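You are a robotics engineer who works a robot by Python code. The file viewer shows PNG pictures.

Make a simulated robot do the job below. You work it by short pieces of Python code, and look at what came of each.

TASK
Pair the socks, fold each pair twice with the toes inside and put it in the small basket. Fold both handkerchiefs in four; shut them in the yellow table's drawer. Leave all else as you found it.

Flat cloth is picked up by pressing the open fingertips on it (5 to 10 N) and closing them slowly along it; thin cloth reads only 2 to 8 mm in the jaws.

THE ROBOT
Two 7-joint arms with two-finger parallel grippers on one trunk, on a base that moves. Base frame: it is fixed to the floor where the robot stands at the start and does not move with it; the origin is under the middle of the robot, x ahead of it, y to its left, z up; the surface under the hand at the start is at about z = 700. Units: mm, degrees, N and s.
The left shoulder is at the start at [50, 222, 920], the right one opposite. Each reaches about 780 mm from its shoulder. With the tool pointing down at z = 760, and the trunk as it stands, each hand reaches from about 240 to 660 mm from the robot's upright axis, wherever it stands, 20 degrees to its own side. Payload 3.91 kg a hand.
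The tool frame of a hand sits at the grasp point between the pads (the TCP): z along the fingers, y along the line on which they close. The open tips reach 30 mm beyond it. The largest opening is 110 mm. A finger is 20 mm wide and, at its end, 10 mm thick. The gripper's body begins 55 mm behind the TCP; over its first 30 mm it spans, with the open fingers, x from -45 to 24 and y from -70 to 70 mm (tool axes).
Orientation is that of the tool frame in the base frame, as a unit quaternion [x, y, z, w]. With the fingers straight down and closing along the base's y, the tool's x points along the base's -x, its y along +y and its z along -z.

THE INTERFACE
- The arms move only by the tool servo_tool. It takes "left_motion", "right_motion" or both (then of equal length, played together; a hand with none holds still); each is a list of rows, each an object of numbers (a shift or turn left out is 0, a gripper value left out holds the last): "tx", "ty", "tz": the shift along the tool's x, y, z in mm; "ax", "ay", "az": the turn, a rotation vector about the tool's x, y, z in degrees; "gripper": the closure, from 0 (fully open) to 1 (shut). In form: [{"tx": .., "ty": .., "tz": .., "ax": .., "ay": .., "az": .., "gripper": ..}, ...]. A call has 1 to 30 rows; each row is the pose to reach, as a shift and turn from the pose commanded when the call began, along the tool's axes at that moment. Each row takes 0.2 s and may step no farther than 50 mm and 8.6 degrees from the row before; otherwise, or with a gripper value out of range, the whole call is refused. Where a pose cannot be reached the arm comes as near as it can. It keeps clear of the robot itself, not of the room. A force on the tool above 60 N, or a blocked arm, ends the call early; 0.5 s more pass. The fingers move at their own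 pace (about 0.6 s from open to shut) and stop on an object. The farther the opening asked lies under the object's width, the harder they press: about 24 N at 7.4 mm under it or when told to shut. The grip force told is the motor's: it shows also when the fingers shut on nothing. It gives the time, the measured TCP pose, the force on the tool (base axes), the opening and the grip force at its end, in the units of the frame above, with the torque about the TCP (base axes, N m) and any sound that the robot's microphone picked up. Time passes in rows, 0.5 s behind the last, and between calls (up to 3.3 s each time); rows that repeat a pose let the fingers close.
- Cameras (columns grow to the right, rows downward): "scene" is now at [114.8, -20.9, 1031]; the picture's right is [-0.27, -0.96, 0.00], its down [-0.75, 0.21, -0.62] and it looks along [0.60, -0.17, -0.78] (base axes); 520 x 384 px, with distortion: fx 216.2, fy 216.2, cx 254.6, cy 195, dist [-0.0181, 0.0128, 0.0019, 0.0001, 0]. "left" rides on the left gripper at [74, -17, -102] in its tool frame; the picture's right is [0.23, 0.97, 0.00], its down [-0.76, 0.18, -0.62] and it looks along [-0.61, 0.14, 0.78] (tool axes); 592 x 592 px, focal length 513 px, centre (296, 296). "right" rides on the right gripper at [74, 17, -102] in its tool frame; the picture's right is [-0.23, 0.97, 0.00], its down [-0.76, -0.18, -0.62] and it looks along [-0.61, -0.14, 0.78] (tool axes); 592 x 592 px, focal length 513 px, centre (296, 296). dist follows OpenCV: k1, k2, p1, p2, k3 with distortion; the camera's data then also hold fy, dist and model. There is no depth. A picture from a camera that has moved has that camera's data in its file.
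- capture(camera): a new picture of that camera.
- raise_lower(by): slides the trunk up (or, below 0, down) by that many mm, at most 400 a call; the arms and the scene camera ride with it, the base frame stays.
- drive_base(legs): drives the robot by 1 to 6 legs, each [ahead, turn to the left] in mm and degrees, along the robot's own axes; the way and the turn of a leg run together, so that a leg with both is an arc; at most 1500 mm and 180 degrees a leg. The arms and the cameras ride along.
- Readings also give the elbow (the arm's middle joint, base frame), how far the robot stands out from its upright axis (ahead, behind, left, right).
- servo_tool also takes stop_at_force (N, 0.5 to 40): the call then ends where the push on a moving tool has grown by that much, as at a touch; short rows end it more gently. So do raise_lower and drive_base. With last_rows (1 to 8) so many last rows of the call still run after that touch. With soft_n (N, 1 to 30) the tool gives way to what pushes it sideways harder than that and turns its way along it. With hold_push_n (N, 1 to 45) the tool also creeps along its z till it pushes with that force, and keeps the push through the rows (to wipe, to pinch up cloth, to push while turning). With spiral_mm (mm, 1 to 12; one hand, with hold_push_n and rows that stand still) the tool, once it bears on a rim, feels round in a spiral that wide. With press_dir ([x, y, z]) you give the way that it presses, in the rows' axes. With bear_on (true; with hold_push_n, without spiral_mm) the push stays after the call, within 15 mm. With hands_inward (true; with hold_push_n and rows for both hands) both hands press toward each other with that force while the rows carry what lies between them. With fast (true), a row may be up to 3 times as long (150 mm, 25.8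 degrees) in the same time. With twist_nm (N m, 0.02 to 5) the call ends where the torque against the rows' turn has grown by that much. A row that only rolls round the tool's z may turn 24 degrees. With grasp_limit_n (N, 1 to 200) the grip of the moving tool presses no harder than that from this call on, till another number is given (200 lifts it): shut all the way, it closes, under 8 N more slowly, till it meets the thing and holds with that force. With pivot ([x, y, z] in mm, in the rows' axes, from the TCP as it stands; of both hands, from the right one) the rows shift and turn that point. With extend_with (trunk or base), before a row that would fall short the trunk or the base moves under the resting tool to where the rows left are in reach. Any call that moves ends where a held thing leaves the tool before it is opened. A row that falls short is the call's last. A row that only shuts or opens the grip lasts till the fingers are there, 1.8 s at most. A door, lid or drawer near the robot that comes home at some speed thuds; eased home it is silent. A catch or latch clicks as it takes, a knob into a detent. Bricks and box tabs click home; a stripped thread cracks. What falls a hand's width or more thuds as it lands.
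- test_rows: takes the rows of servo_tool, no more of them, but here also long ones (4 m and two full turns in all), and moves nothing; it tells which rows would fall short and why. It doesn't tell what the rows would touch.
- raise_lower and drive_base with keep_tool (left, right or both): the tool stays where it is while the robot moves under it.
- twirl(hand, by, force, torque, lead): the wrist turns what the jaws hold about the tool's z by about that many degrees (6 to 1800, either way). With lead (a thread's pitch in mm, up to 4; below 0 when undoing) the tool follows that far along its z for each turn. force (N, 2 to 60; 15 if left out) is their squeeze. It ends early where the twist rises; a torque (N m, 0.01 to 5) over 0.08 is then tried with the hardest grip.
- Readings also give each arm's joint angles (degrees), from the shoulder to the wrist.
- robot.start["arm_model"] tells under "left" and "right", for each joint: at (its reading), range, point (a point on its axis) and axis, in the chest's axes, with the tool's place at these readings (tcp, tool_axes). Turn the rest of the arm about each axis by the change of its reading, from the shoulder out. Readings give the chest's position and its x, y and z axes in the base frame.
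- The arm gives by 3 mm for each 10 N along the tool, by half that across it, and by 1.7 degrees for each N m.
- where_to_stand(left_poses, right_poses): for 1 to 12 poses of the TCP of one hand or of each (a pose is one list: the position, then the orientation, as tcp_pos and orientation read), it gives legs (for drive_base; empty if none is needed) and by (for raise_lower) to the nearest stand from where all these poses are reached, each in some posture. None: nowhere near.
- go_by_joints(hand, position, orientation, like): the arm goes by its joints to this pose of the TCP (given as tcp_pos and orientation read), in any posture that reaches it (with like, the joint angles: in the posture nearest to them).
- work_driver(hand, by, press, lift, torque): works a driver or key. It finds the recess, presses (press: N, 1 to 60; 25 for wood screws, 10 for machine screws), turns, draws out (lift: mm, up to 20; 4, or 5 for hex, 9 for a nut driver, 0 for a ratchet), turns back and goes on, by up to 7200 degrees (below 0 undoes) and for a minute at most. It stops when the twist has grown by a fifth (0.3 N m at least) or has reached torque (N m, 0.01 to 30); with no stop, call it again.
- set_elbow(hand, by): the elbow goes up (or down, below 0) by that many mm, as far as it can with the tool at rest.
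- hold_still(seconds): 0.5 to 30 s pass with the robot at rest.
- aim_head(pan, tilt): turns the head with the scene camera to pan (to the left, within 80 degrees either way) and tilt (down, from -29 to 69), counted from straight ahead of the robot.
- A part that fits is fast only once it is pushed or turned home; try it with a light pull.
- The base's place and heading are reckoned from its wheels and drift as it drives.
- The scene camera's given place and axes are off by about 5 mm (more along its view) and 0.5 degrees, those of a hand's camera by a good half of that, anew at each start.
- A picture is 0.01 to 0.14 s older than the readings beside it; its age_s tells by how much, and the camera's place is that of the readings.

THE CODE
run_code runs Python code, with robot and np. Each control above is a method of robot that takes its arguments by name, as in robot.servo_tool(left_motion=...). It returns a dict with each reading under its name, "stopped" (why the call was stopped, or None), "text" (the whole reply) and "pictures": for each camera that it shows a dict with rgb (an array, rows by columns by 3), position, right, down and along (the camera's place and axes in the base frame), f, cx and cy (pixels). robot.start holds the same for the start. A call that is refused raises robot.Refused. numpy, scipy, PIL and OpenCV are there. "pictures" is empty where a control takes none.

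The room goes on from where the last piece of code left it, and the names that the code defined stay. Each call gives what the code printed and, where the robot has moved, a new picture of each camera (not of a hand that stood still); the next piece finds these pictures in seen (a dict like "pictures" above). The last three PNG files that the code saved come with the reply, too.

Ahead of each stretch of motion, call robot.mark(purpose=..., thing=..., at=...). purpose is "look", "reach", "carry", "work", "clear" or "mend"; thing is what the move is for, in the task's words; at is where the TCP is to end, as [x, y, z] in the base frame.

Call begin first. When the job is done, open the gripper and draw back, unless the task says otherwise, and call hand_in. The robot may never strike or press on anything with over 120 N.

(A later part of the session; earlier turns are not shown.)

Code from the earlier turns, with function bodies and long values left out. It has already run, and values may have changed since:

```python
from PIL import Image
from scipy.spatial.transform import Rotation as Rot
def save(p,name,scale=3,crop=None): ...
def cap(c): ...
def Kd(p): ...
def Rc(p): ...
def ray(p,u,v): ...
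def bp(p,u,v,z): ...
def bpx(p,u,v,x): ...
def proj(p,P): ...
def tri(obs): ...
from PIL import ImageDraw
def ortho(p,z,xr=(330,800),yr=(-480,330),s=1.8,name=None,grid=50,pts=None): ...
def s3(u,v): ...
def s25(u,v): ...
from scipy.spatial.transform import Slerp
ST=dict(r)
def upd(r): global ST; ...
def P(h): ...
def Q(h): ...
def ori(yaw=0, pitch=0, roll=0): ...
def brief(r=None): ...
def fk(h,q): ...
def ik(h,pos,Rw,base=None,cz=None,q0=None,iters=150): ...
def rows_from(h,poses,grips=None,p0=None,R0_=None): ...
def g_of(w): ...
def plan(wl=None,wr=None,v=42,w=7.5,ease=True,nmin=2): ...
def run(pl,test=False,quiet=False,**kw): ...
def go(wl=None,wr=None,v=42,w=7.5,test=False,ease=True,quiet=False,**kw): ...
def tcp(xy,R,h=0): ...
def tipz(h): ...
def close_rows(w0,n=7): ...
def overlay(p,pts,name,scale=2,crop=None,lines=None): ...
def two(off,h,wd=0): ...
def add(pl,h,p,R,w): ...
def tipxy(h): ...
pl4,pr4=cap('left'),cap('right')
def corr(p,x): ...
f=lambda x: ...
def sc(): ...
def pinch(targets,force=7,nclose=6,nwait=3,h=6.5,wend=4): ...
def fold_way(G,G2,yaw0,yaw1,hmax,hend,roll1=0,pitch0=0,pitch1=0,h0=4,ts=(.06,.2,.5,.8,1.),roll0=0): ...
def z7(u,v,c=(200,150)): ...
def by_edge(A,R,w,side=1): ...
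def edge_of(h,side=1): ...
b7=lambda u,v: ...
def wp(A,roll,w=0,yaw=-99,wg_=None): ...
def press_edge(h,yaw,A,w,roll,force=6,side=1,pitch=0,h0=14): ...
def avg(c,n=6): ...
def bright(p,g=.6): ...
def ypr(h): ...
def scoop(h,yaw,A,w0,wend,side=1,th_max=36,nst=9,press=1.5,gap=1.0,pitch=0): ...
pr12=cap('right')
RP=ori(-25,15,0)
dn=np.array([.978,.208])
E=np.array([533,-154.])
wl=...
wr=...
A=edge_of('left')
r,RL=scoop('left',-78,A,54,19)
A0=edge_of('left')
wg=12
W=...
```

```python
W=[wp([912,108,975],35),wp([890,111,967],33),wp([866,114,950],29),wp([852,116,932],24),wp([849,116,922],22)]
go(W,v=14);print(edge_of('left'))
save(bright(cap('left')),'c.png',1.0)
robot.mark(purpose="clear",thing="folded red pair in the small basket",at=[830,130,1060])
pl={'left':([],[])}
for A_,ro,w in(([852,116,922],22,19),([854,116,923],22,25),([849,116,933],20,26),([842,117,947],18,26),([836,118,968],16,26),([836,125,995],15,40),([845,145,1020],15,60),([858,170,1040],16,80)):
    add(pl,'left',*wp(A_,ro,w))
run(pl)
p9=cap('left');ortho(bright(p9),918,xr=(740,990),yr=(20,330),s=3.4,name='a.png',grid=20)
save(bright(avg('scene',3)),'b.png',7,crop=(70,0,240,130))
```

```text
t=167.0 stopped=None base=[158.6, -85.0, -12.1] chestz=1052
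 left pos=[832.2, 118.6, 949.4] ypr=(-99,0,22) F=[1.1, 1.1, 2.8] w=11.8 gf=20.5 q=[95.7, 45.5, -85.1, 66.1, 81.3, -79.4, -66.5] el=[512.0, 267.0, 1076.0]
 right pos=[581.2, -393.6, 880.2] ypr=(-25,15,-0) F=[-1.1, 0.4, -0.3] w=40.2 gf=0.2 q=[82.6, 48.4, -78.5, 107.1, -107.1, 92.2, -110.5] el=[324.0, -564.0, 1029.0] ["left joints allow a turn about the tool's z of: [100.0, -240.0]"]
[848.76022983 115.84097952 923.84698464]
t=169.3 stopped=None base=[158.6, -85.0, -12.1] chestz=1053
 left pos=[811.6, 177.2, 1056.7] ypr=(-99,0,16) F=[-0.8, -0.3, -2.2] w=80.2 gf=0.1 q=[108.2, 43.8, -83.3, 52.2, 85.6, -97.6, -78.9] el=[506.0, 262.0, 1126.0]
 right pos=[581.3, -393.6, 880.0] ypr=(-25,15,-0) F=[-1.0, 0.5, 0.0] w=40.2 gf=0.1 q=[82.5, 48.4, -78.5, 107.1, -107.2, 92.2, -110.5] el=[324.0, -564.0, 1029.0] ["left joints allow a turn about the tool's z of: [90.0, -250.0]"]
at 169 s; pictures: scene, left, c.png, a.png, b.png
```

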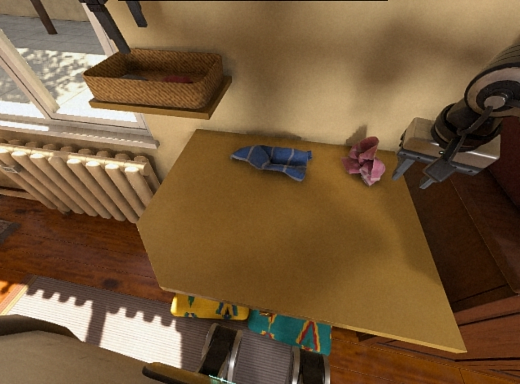

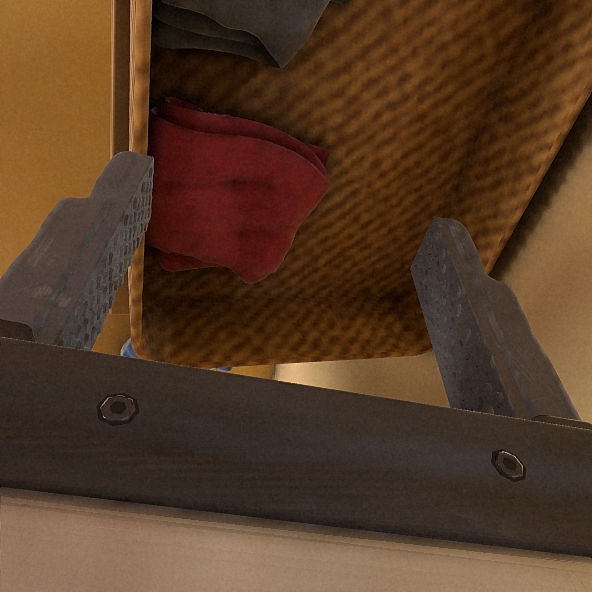

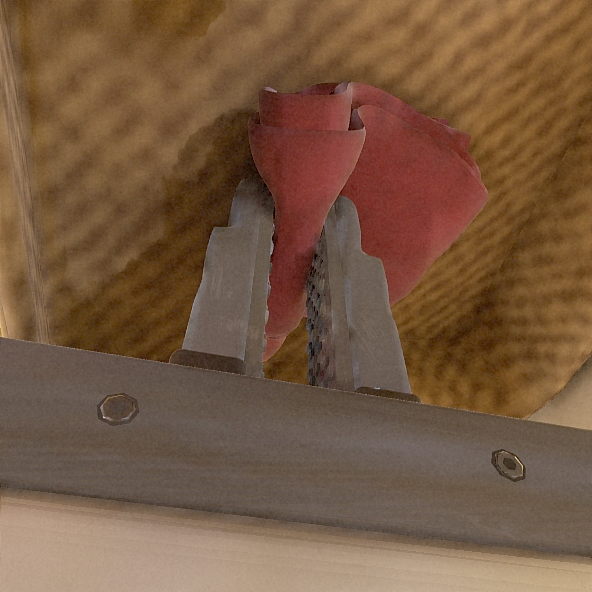

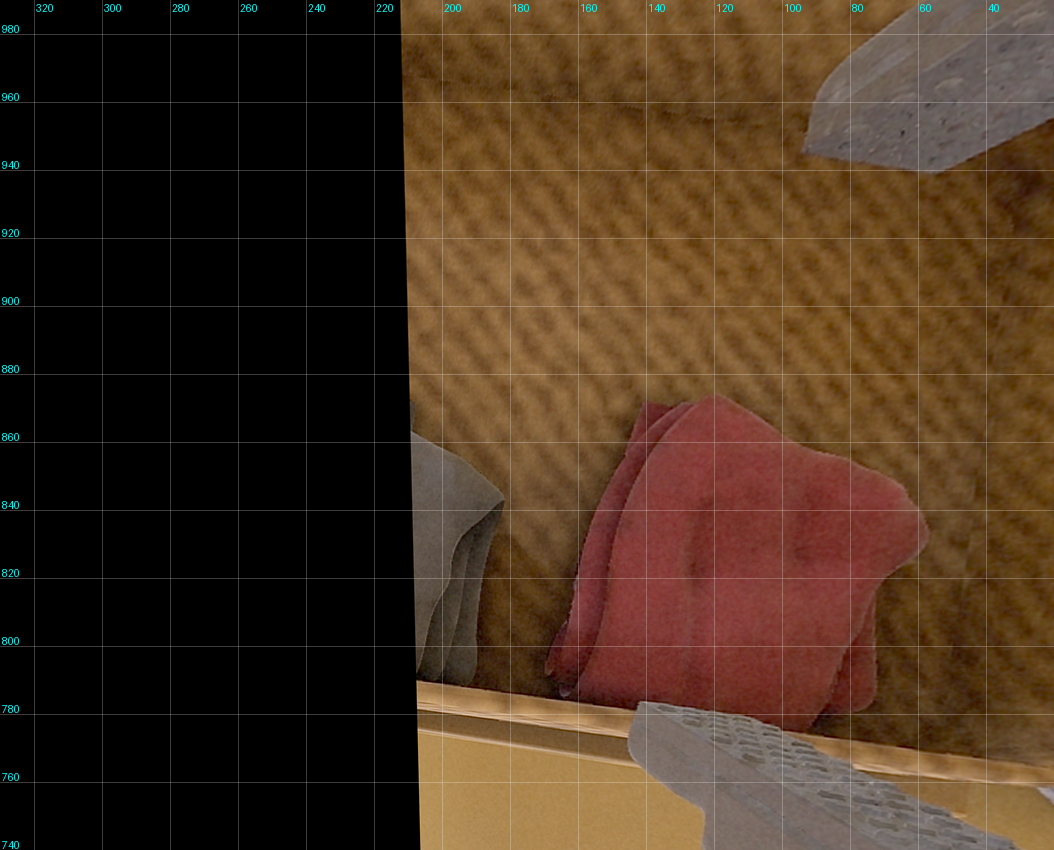

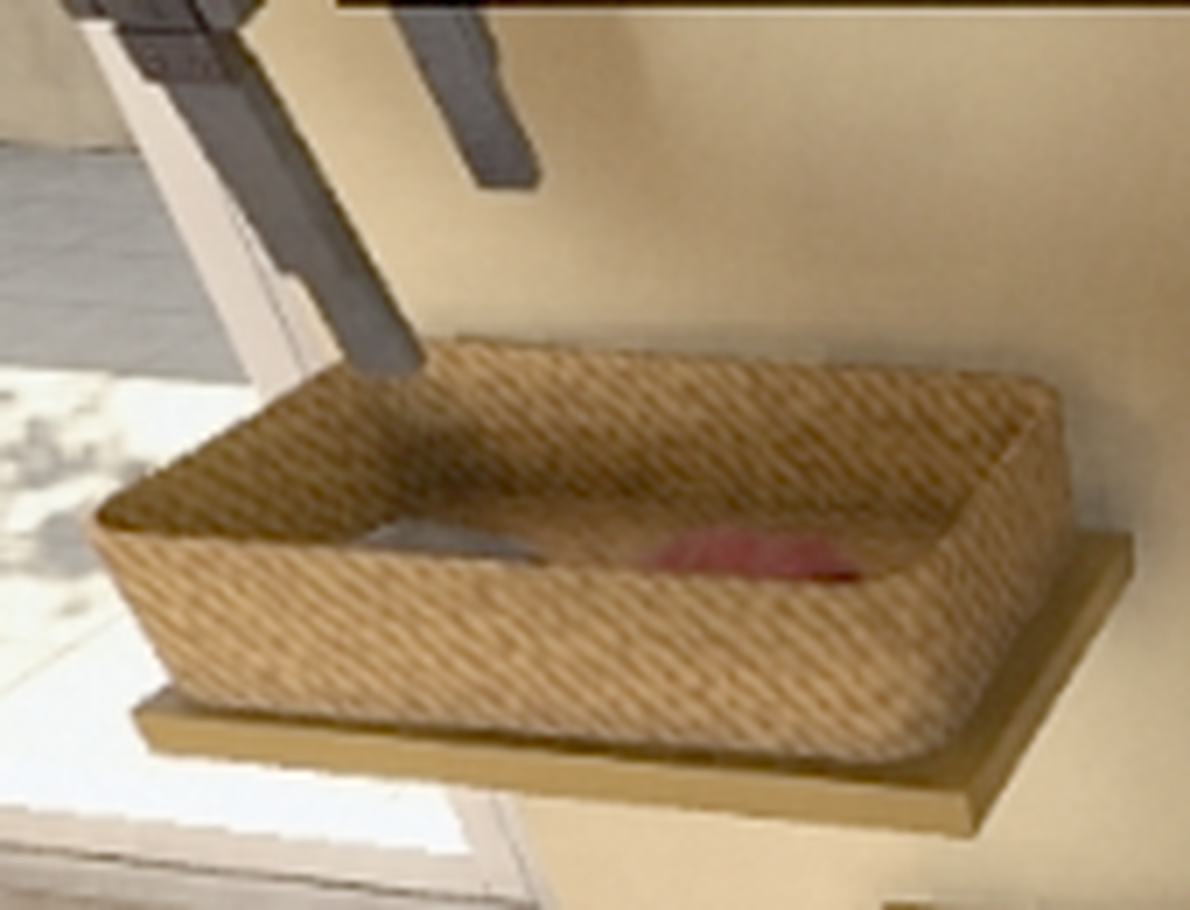

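```python
robot.mark(purpose="reach",thing="blue handkerchief",at=[670,-110,870])
go([([700,70,1055],ori(-70,3,10),110),([665,-50,950],ori(-30,7,3),110),([670,-105,875],ori(-12,8,0),110)])
pb1=avg('left',3);ps1=avg('scene')
ortho(bright(pb1,.75),708,xr=(680,960),yr=(-310,50),s=4,name='a.png',grid=20)
save(bright(ps1,.75),'b.png',10,crop=(335,120,405,200))
```

```text
t=172.6 stopped=None base=[158.6, -85.0, -12.1] chestz=1053
 left pos=[671.4, -105.4, 873.3] ypr=(-12,8,0) F=[1.5, 1.9, -0.1] w=110.1 gf=0.0 q=[92.6, 25.9, -92.0, 88.0, 85.3, -85.6, 62.6] el=[548.0, 171.0, 1064.0]
 right pos=[581.3, -393.5, 880.1] ypr=(-25,15,-0) F=[-0.3, 0.4, 0.0] w=40.2 gf=0.1 q=[82.6, 48.3, -78.5, 107.1, -107.2, 92.2, -110.5] el=[324.0, -564.0, 1029.0] ["left joints allow a turn about the tool's z of: [230.0, -110.0]"]
at 173 s; pictures: scene, left, a.png, b.png
```

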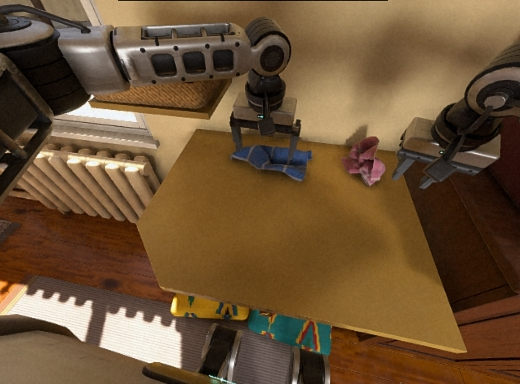

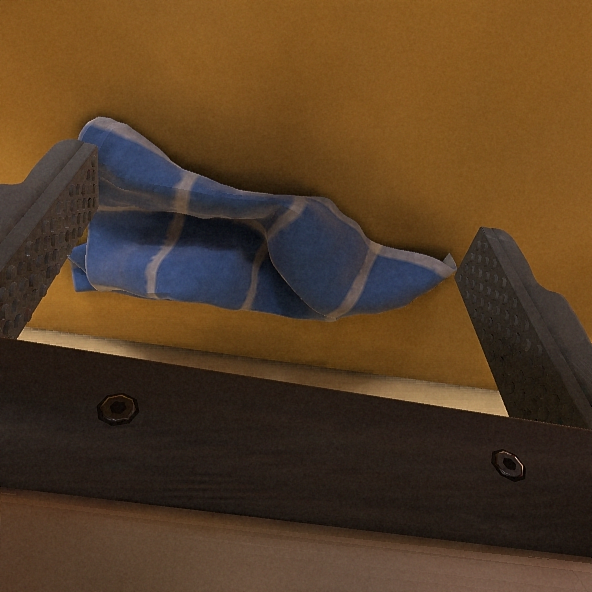

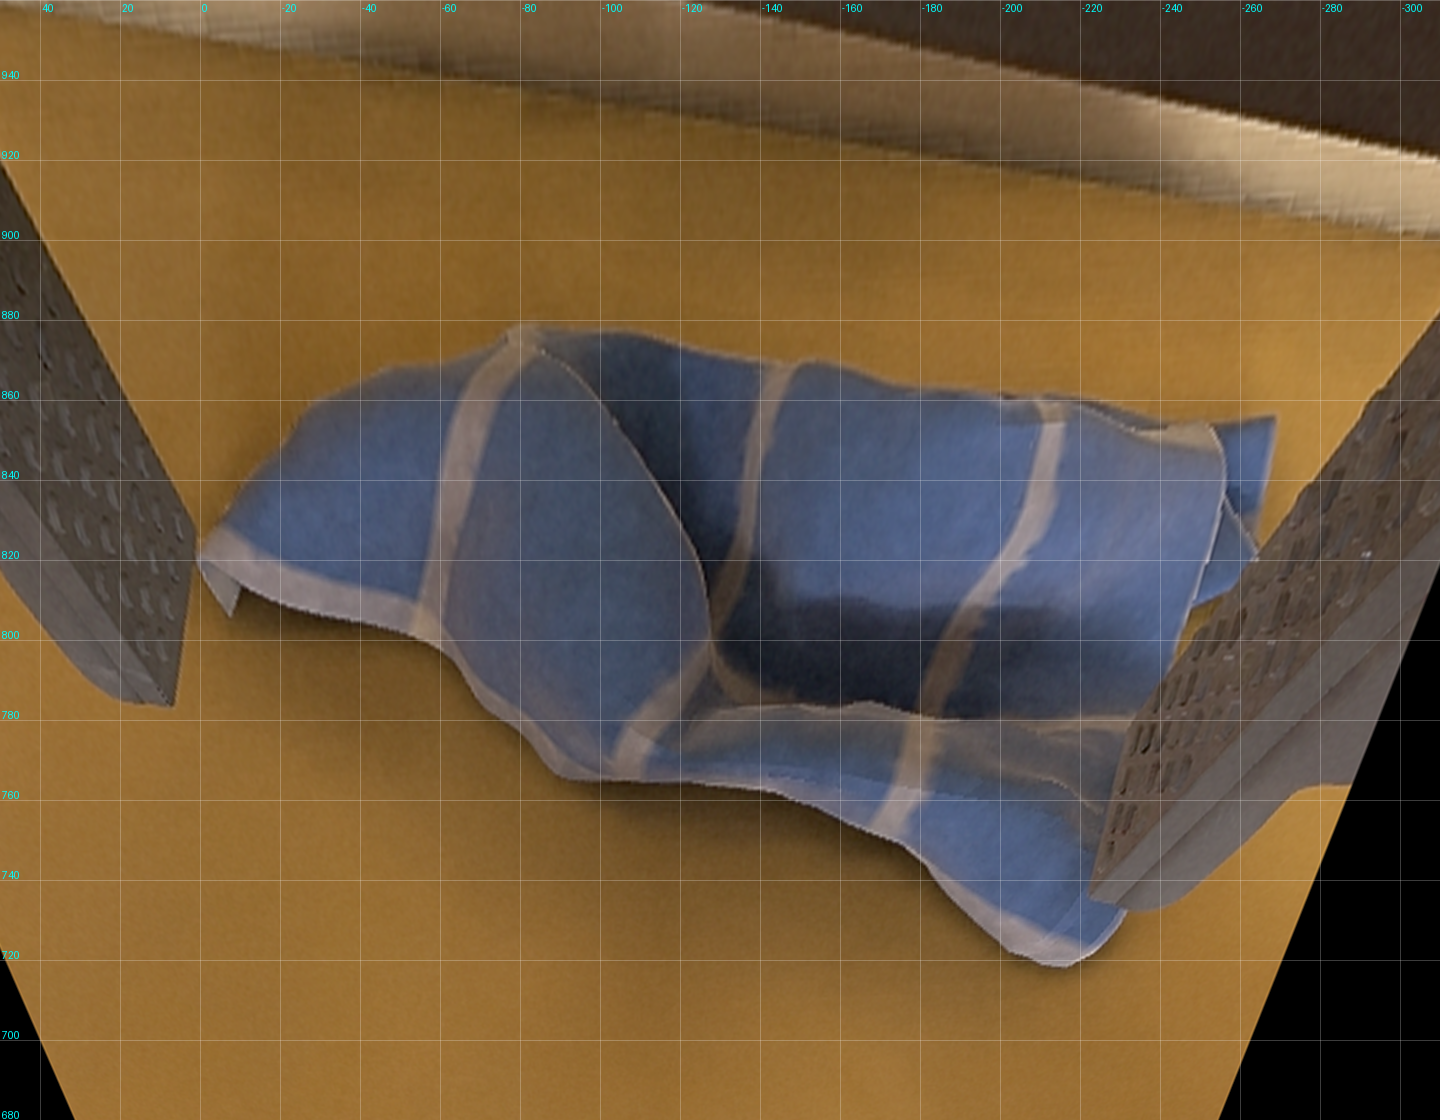

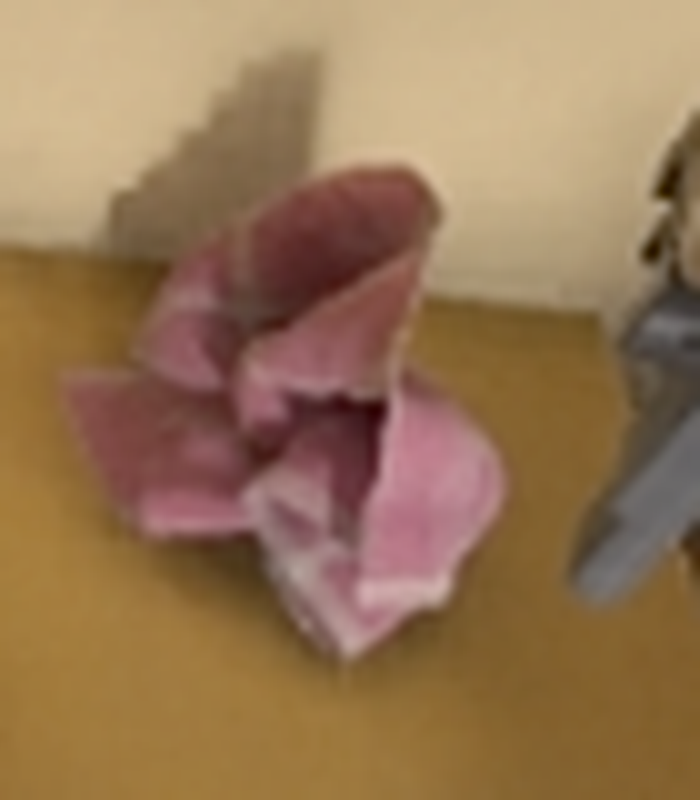

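```python
def tile(ims,name,cols=2):
    w=max(i.width for i in ims);h=max(i.height for i in ims);rows=(len(ims)+cols-1)//cols
    T=Image.new('RGB',(w*cols,h*rows))
    for k,i in enumerate(ims): T.paste(i,((k%cols)*w,(k//cols)*h))
    T.save(name)
def zoom(p,Pw,half=50,size=600,g=.7):
    u,v=proj(p,Pw)[0];u=int(round(u));v=int(round(v))
    im=Image.fromarray(bright(p,g)['rgb']).crop((u-half,v-half,u+half,v+half)).resize((size,size),Image.BICUBIC)
    D=ImageDraw.Draw(im,'RGBA');s=size/(2*half);st=20 if half>30 else 10
    for a in range((u-half)//st*st+st,u+half,st): x=(a+.5-(u-half))*s;D.line([(x,0),(x,8)],fill=(0,255,255));D.text((x-8,9),str(a),fill=(0,255,255))
    for a in range((v-half)//st*st+st,v+half,st): y=(a+.5-(v-half))*s;D.line([(0,y),(8,y)],fill=(0,255,255));D.text((10,y-5),str(a),fill=(0,255,255))
    return im
tile([zoom(pb1,[812,-15,710]),zoom(pl4,[812,-15,710]),zoom(pb1,[735,-215,708]),zoom(pr12,[725,-215,708]) if False else zoom(ps1,[735,-215,708],20)],'a.png')
print(tri([(pb1,457,268),(pl4,316,333)]),tri([(pb1,450,252),(pl4,315,316)]))
```

```text
(array([ 8.14182136e+02, -7.70946143e-01,  7.14522684e+02]), [array([0.8, 0.8]), array([-0.6, -0.7])]) (array([815.85342762,  -1.80532706, 696.75057399]), [array([0.8, 0.9]), array([-0.6, -0.8])])
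at 173 s; pictures: a.png
```

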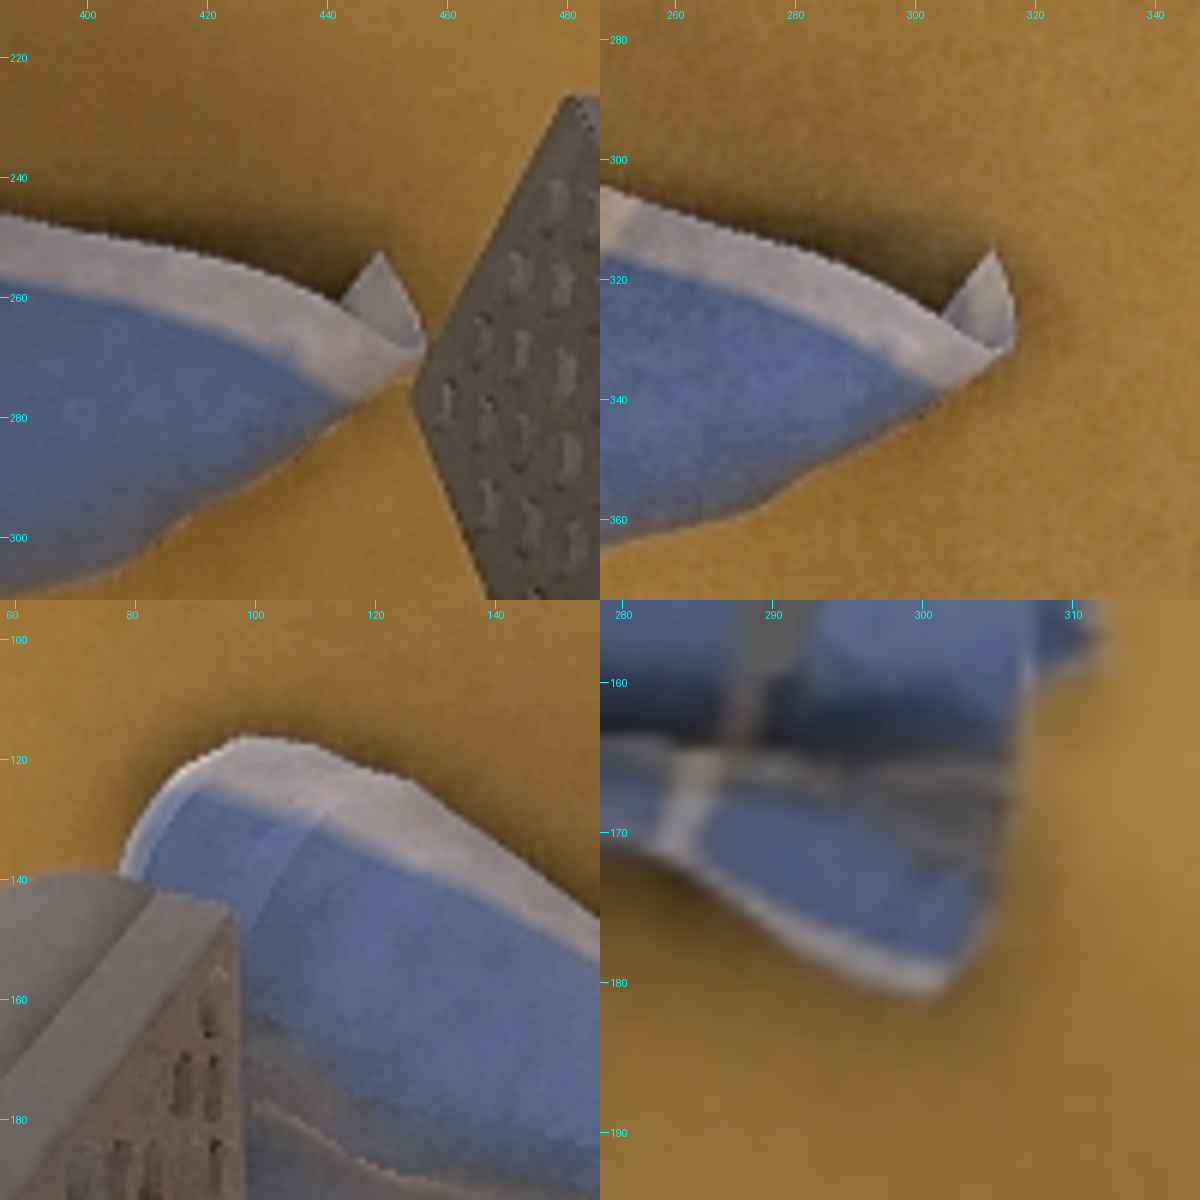

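```python
print('stripe1 at edge',tri([(pb1,376,241),(pl4,249,305)]),'stripe3 at edge',tri([(pb1,190,171),(pl4,78,250)]))
RL=ori(-105,0,45);dl=np.array([.966,-.259]);RR=ori(-113,0,10);dr=np.array([.92,-.39])
AL=np.r_[np.array([805,-27])-dl*38,722.]
robot.mark(purpose="reach",thing="corners of the blue handkerchief",at=list(map(float,by_edge(AL,RL,26,-1))))
R1=ori(-65,3,26);R2=ori(-98,0,42)
wl=[([660,-55,840],R1,60),(by_edge(AL+[-45,8,25],R2,26,-1),R2,26),(by_edge(AL,RL,26,-1),RL,26)]
R3=ori(-70,7,5);R4=ori(-105,1,9);gR=np.array([733,-208.])
wr=[([630,-320,850],R3,40),(tcp(gR+[-25,-18],R4,70),R4,28),(tcp(gR+[-8,0],RR,42),RR,28)]
print(ik('left',wl[-1][0],RL),ik('right',wr[-1][0],RR))
r=go(wl,wr,test=True)
```

```text
stripe1 at edge (array([806.5763262 , -54.13573633, 698.81984119]), [array([0.8, 0.8]), array([-0.6, -0.7])]) stripe3 at edge (array([ 752.17929246, -170.31972849,  706.98944081]), [array([2.1, 1.6]), array([-1.9, -1.3])])
(array([  88.,   40., -119.,   96.,   29.,  -45.,    1.]), 0.0, 0.0, array([ 524.,  247., 1034.])) (array([  73.,   -1.,  -76.,   49., -121.,   84.,  -31.]), 0.1, 0.0, array([ 446., -347.,  971.]))
15 rows: every row is in reach
at 173 s; pictures: scene
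```

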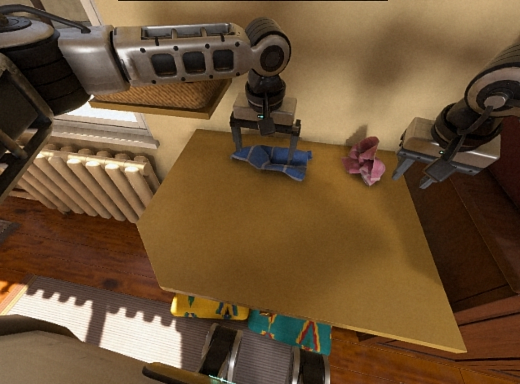

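```python
go(wl,wr)
pb2=avg('left',3);pb3=avg('right',3)
tile([zoom(pb2,[810,-20,710],110),zoom(pb3,[730,-205,706],110)],'a.png')
```

```text
t=176.1 stopped=None base=[158.5, -85.0, -12.1] chestz=1055
 left pos=[757.2, -13.0, 753.6] ypr=(-105,-0,45) F=[0.6, -0.1, -0.9] w=25.8 gf=0.1 q=[87.6, 40.7, -119.4, 96.4, 28.8, -45.0, 0.7] el=[523.0, 247.0, 1035.0]
 right pos=[721.2, -207.6, 771.5] ypr=(-113,0,10) F=[-2.1, 0.3, 0.3] w=28.2 gf=0.1 q=[74.1, -1.5, -79.0, 47.8, -118.2, 82.6, -29.8] el=[447.0, -348.0, 977.0] ["left joints allow a turn about the tool's z of: [200.0, -270.0]", "right joints allow a turn about the tool's z of: [210.0, -140.0]"]
at 176 s; pictures: scene, right, left, a.png
```

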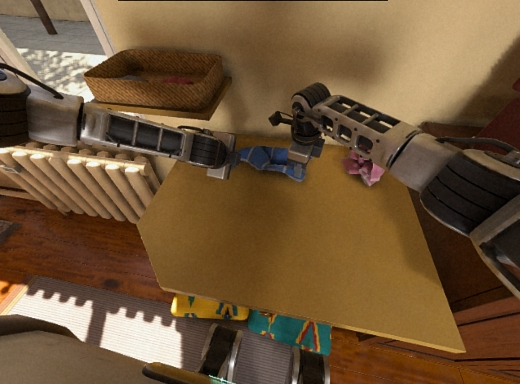

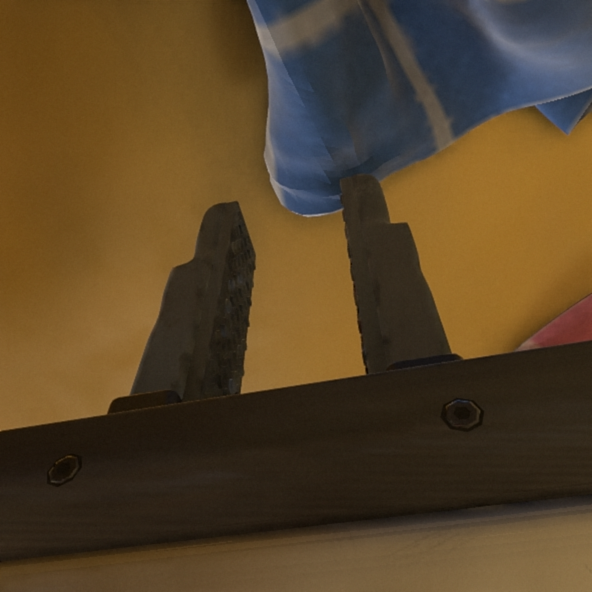

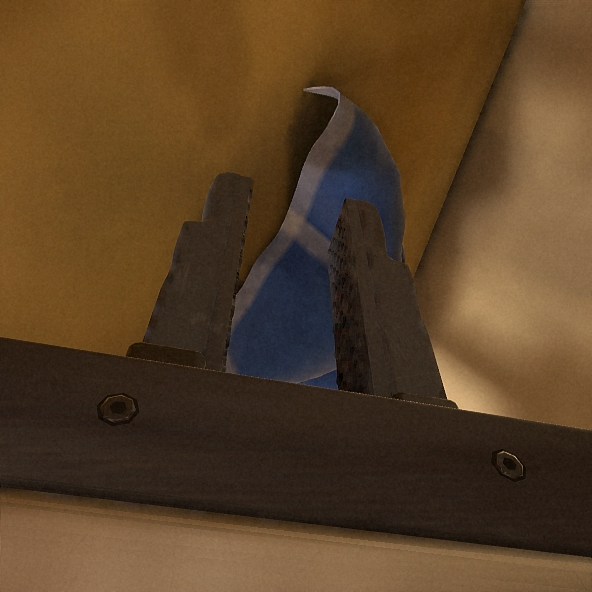

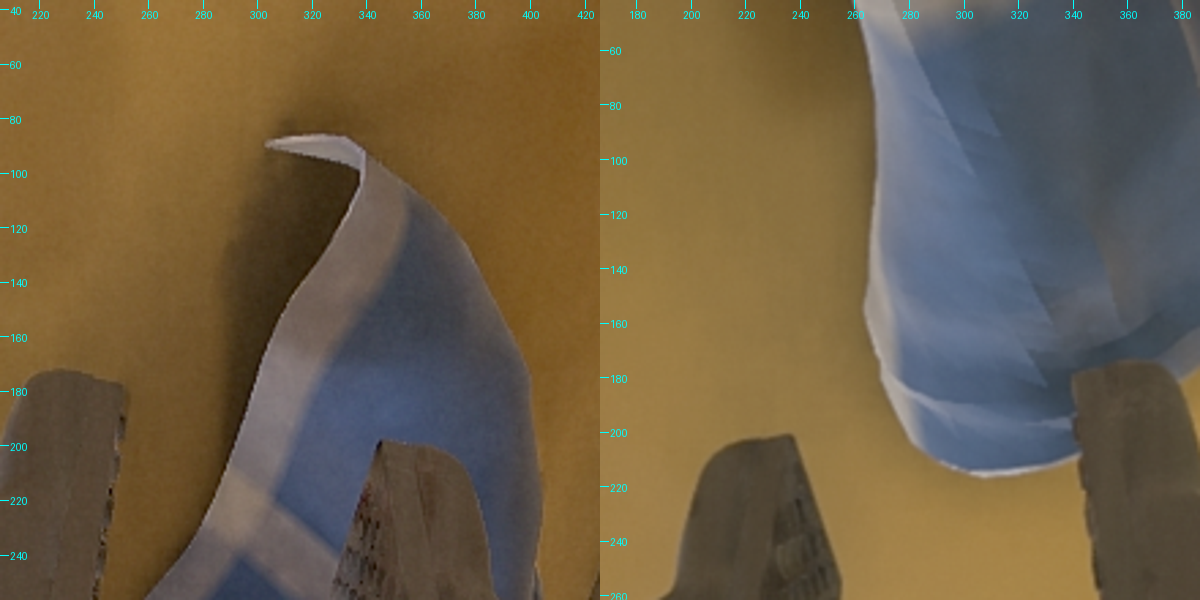

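```python
print('corner L',tri([(pb1,449,252),(pl4,313,315),(pb2,303,89)]))
print('apex L',tri([(pb1,455,269),(pl4,315,332),(pb2,339,96)]))
print('stripe1 edge',tri([(pb1,376,241),(pl4,249,305),(pb2,285,218)]))
print('stripe3 edge',tri([(pb1,190,171),(pb3,261,35)]))
print('right edge stripe',tri([(pb3,443,146),(ps1,306,166.5)]))
print('corner R',tri([(pb3,285,205),(pb1,98,117)]))
ortho(bright(pb3,.75),706,xr=(690,830),yr=(-270,-140),s=6,name='a.png',grid=10)
ortho(bright(pb2,.75),708,xr=(760,890),yr=(-110,20),s=6,name='b.png',grid=10)
```

```text
corner L (array([812.76886873,  -3.80115747, 699.42151537]), [array([ 0.7, -0.1]), array([-0.8,  0.3]), array([-0.7, -0.8])])
apex L (array([815.49255769,  -1.58204113, 713.3478483 ]), [array([0.7, 0. ]), array([-0.8, -0.1]), array([ 0.1, -0.7])])
stripe1 edge (array([804.80693209, -54.31416467, 700.77046504]), [array([1.1, 0.6]), array([-1.1, -0.2]), array([-0.8, -0.5])])
stripe3 edge (array([ 748.64534055, -171.48012491,  710.89600416]), [array([-1.9, -0.1]), array([-2.1, -3.4])])
right edge stripe (array([ 777.55539459, -242.24308775,  705.87972969]), [array([-1.1, -0.9]), array([ 0.2, -0.1])])
corner R (array([ 720.1131913 , -219.83605084,  706.82273122]), [array([-4.5, -5.1]), array([-4.5,  1. ])])
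at 176 s; pictures: a.png, b.png
```

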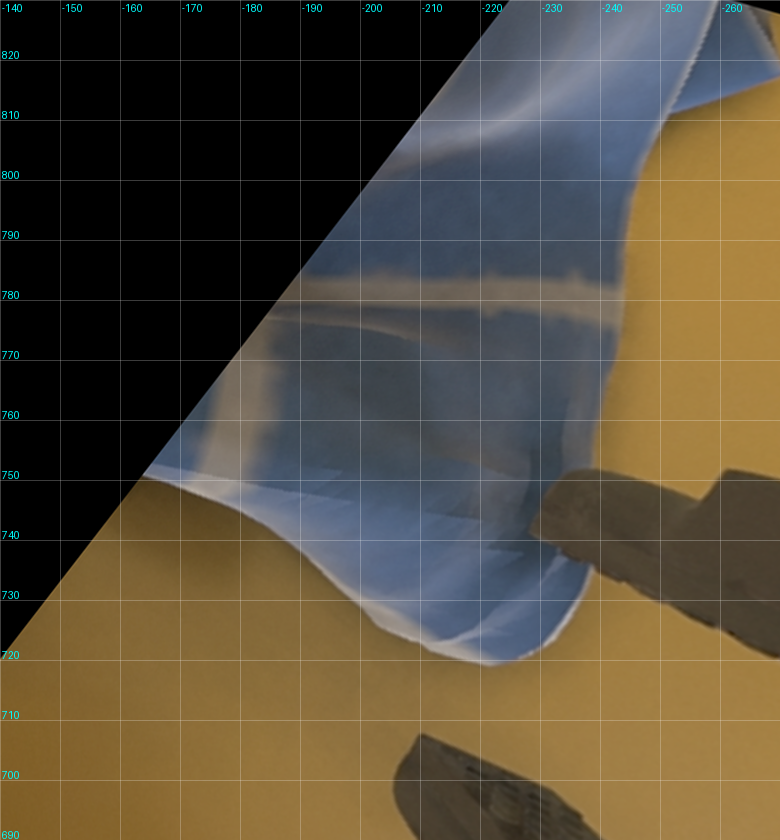

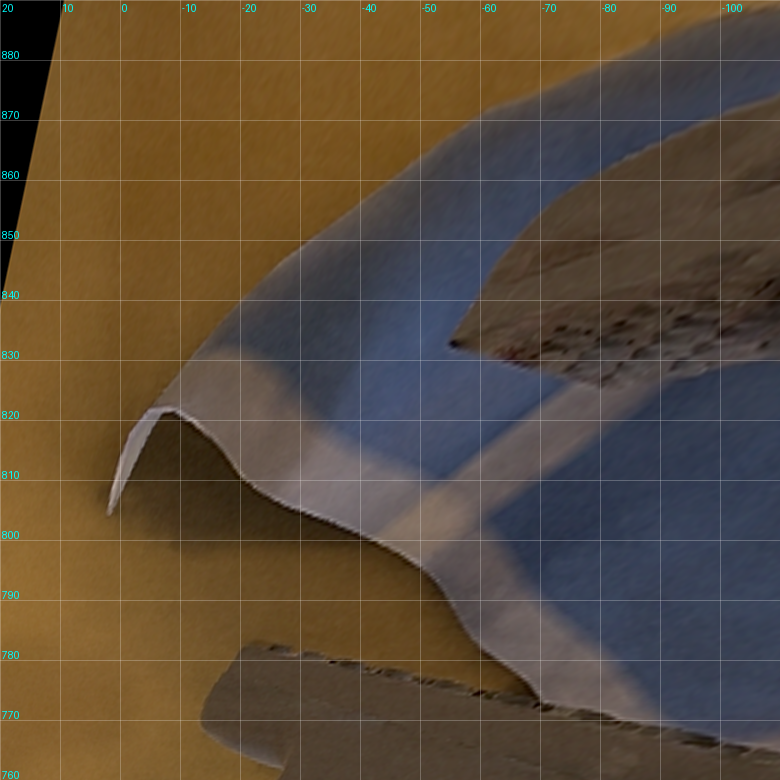

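```python
RL=ori(3,37,0);RR=ori(-18,15,0);gL=np.array([825,-9.]);gR=np.array([743,-219.])
Rm=Slerp([0,1],Rot.concatenate([Q('left'),RL]))(.6)
wl=[(tcp(gL+[-35,-4],Rm,36),Rm,28),(tcp(gL+[-3,0],RL,20),RL,28)]
Rm=Slerp([0,1],Rot.concatenate([Q('right'),RR]))(.6)
wr=[(tcp(gR+[-8,3],Rm,36),Rm,27),(tcp(gR,RR,18),RR,27)]
print(ik('left',wl[-1][0],RL),ik('right',wr[-1][0],RR))
r=go(wl,wr,test=True)
if 'every row' in r['text']:
    go(wl,wr,w=8)
    pb2=avg('left',3);pb3=avg('right',3)
    ortho(bright(pb3,.75),705,xr=(690,800),yr=(-270,-160),s=6,name='a.png',grid=10,pts=[gR+[-9.2,3]+np.array([.31,.95])*13.5,gR+[-9.2,3]-np.array([.31,.95])*13.5])
    ortho(bright(pb2,.75),706,xr=(770,880),yr=(-70,40),s=6,name='b.png',grid=10,pts=[gL+[-8,14],gL+[-8,-14]])
```

```text
(array([ 70.,  33., -88.,  77.,  39., -63.,  74.]), 0.0, 0.0, array([525., 212., 968.])) (array([  76.,   -0.,  -89.,   47., -114.,   72., -123.]), 0.0, 0.0, array([ 447., -352.,  982.]))
16 rows: every row is in reach
t=179.6 stopped=None base=[158.6, -85.0, -12.1] chestz=1053
 left pos=[804.1, -10.1, 750.0] ypr=(3,37,0) F=[0.4, 2.0, -1.4] w=28.6 gf=0.1 q=[70.9, 33.2, -88.7, 77.7, 40.1, -63.0, 73.3] el=[525.0, 211.0, 968.0]
 right pos=[735.6, -215.3, 749.2] ypr=(-18,15,-0) F=[0.9, -0.5, -0.9] w=28.2 gf=0.0 q=[76.4, -0.9, -90.1, 46.6, -112.7, 72.4, -122.9] el=[449.0, -352.0, 983.0] ["left joints allow a turn about the tool's z of: [270.0, -170.0]", "right joints allow a turn about the tool's z of: [310.0, -50.0]"]
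at 180 s; pictures: scene, right, left, a.png, b.png
```

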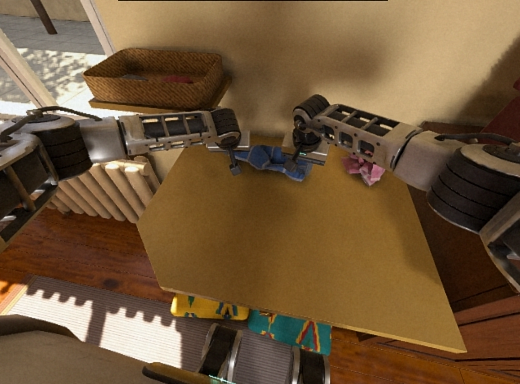

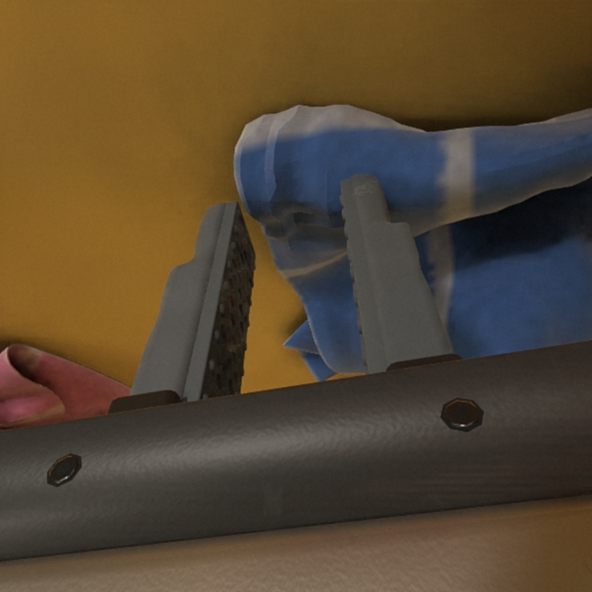

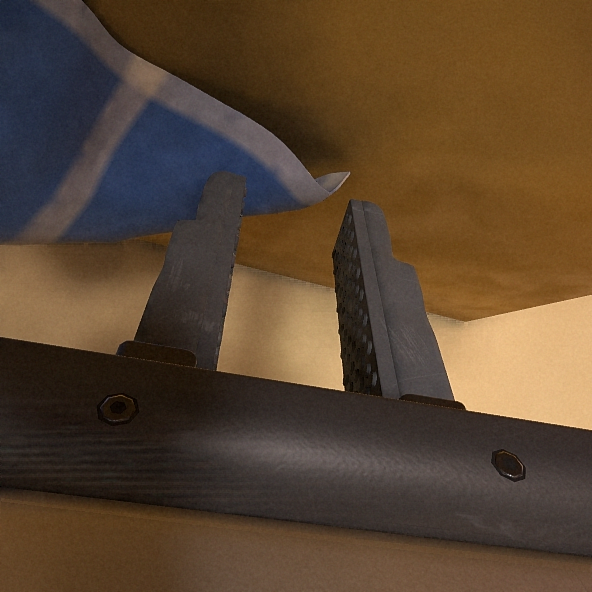

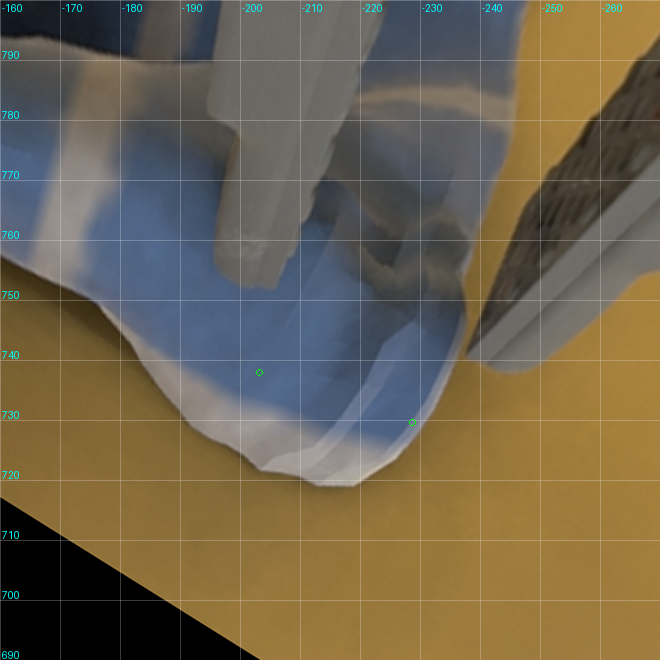

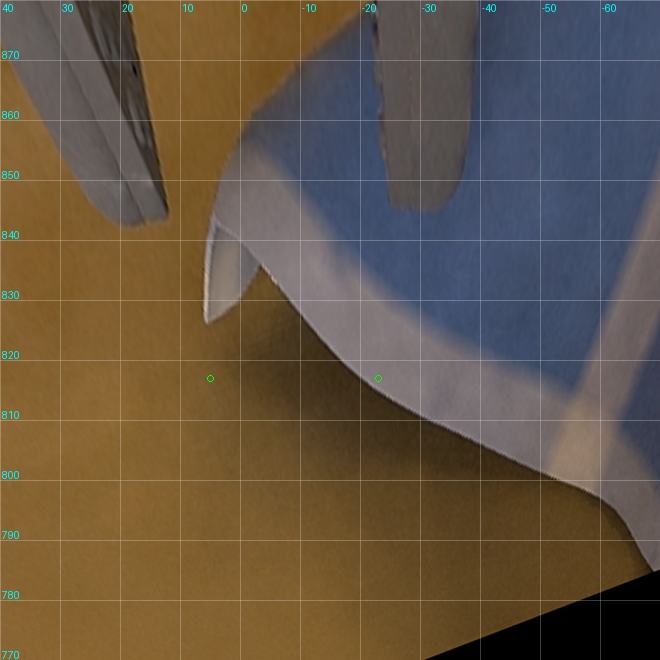

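```python
gL=np.array([828,-7.]);gR=np.array([743,-213.])
r=pinch({'left':(gL,RL,29,0),'right':(gR,RR,28,0)},force=7,h=3.5,nclose=5,wend=2)
```

```text
t=182.5 stopped=None base=[158.6, -85.0, -12.1] chestz=1053
 left pos=[816.8, -9.0, 730.9] ypr=(3,38,-1) F=[-0.9, 1.1, 8.7] w=0.0 gf=18.9 q=[68.7, 31.0, -88.4, 71.8, 38.3, -58.7, 72.9] el=[525.0, 201.0, 957.0]
 right pos=[737.2, -210.4, 732.6] ypr=(-18,15,0) F=[-1.9, -0.3, 5.6] w=1.9 gf=24.3 q=[74.6, -3.0, -90.7, 42.6, -113.1, 69.8, -123.9] el=[448.0, -340.0, 974.0] ["left joints allow a turn about the tool's z of: [270.0, -170.0]", "right joints allow a turn about the tool's z of: [310.0, -50.0]"]
{'left': 701.1, 'right': 701.0}
at 183 s; pictures: scene, right, left
```

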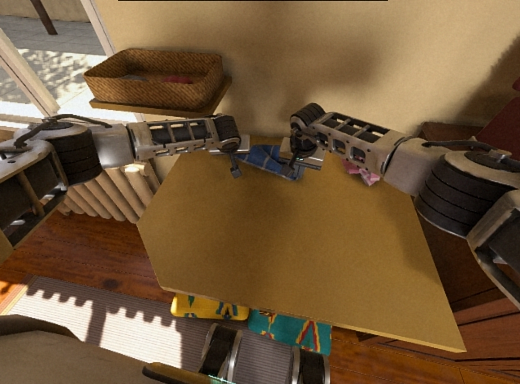

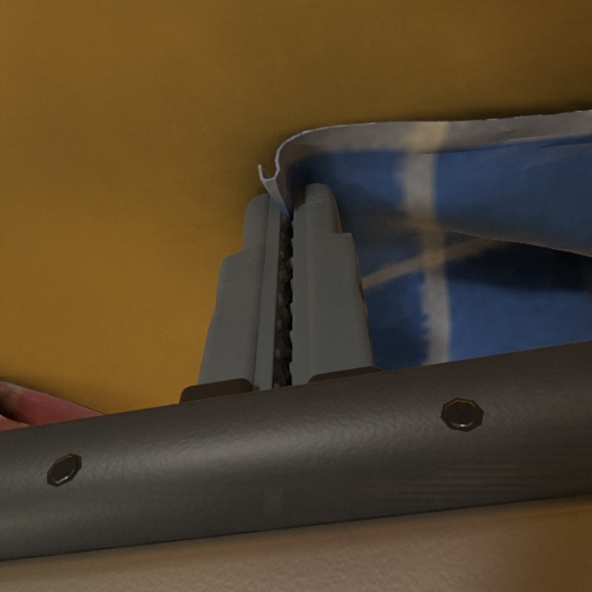

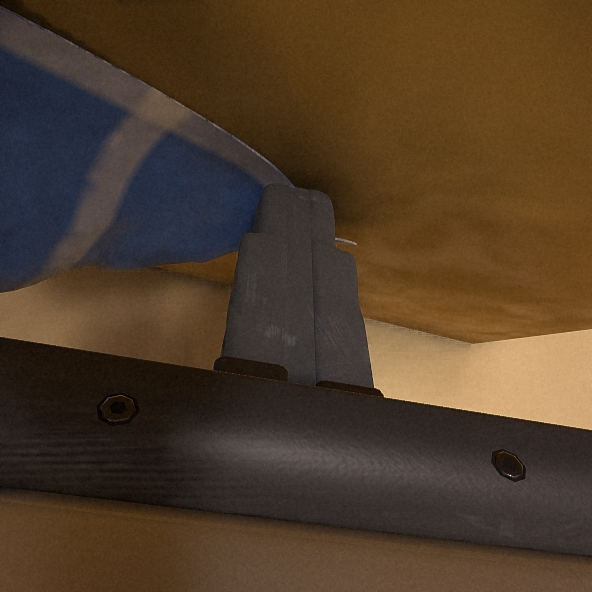

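```python
robot.mark(purpose="mend",thing="left corner of the blue handkerchief",at=[650,-5,731])
dL=np.array([-165,5,0.]);dR=np.array([-115,0,0.])
pl=plan([(P('left')+dL,Q('left'))],[(P('right')+dR,Q('right'))],v=22)
run(pl,hold_push_n=5)
pb2=avg('left',2);ps2=avg('scene',3)
ortho(bright(ps2,.75),706,xr=(560,860),yr=(-310,90),s=3,name='a.png',grid=20)
```

```text
t=184.8 stopped=None base=[158.6, -85.0, -12.1] chestz=1053
 left pos=[681.7, -5.7, 729.3] ypr=(4,42,-2) F=[13.5, 0.6, 45.2] w=0.0 gf=18.9 q=[59.4, 43.2, -88.7, 107.8, 20.0, -75.5, 93.1] el=[488.0, 263.0, 936.0]
 right pos=[625.3, -210.8, 732.6] ypr=(-18,16,1) F=[4.3, -0.1, 14.1] w=1.9 gf=24.2 q=[73.9, 15.6, -95.3, 86.2, -120.7, 76.4, -98.1] el=[422.0, -433.0, 970.0] ["left joints allow a turn about the tool's z of: [300.0, -150.0]", "right joints allow a turn about the tool's z of: [300.0, -80.0]"]
at 185 s; pictures: scene, right, left, a.png
```

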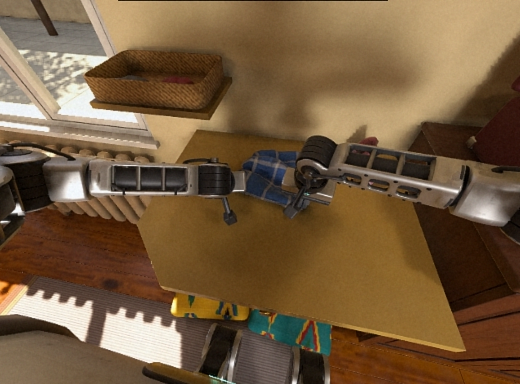

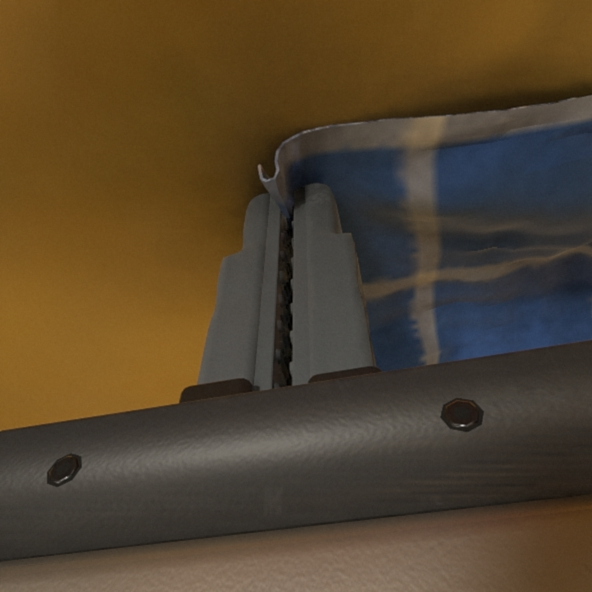

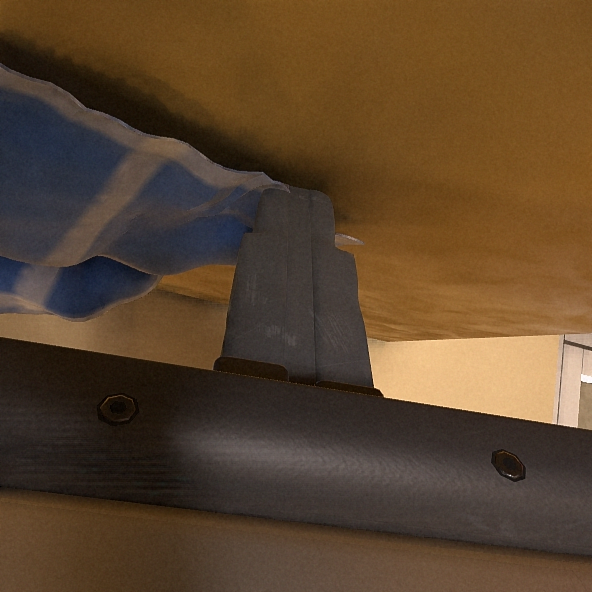

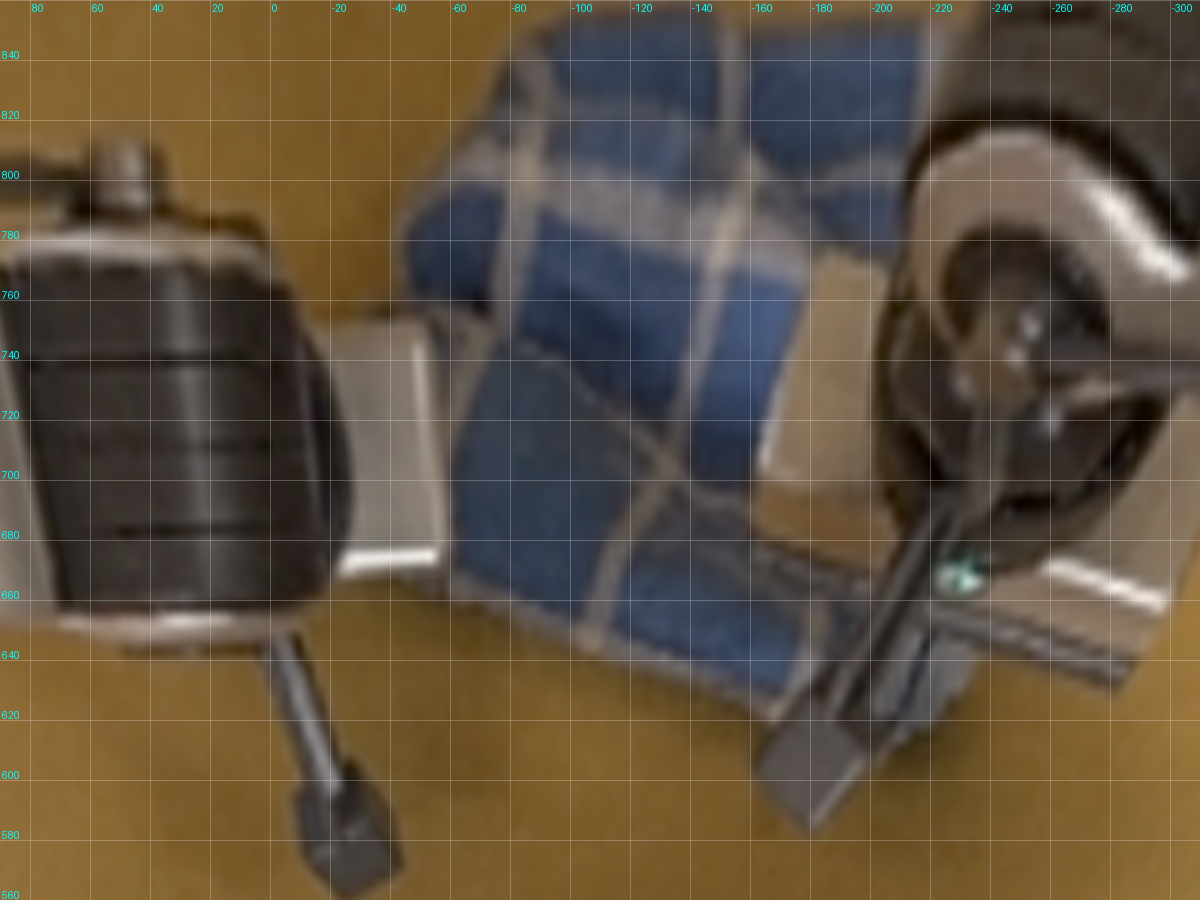

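```python
R1=ori(0,30,0)
go([(P('left')+[0,0,45],Q('left'),0)],[(P('right')+[0,0,12],Q('right'),0)],v=20)
RL=ori(-5,4,0)
go([(tcp([700,0],RL,48),RL,30)])
pb2=avg('left',2);ps2=avg('scene',3)
ortho(bright(pb2,.75),704,xr=(640,780),yr=(-90,60),s=6,name='a.png',grid=10)
```

```text
t=186.2 stopped=None base=[158.6, -85.0, -12.1] chestz=1053
 left pos=[675.0, -2.3, 746.0] ypr=(3,37,-0) F=[1.7, 0.2, -2.0] w=0.0 gf=18.2 q=[61.7, 44.4, -86.6, 110.6, 27.6, -79.1, 89.2] el=[490.0, 267.0, 946.0]
 right pos=[623.7, -211.6, 735.9] ypr=(-18,15,0) F=[1.8, -0.3, 0.3] w=1.9 gf=24.2 q=[74.6, 15.9, -95.0, 87.0, -119.5, 77.6, -98.1] el=[423.0, -435.0, 974.0] ["left joints allow a turn about the tool's z of: [300.0, -150.0]", "right joints allow a turn about the tool's z of: [300.0, -80.0]"]
t=187.7 stopped=None base=[158.6, -85.0, -12.1] chestz=1053
 left pos=[697.3, -0.7, 778.0] ypr=(-5,4,-0) F=[-0.2, 0.9, -0.9] w=30.1 gf=0.0 q=[72.0, 38.7, -79.3, 86.5, 73.2, -85.7, 53.5] el=[518.0, 238.0, 980.0]
 right pos=[623.6, -211.5, 735.5] ypr=(-18,15,0) F=[1.8, -0.1, 0.2] w=1.9 gf=24.1 q=[74.6, 15.9, -95.1, 87.0, -119.5, 77.5, -98.1] el=[423.0, -435.0, 973.0] ["left joints allow a turn about the tool's z of: [220.0, -120.0]"]
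at 188 s; pictures: scene, right, left, a.png
```

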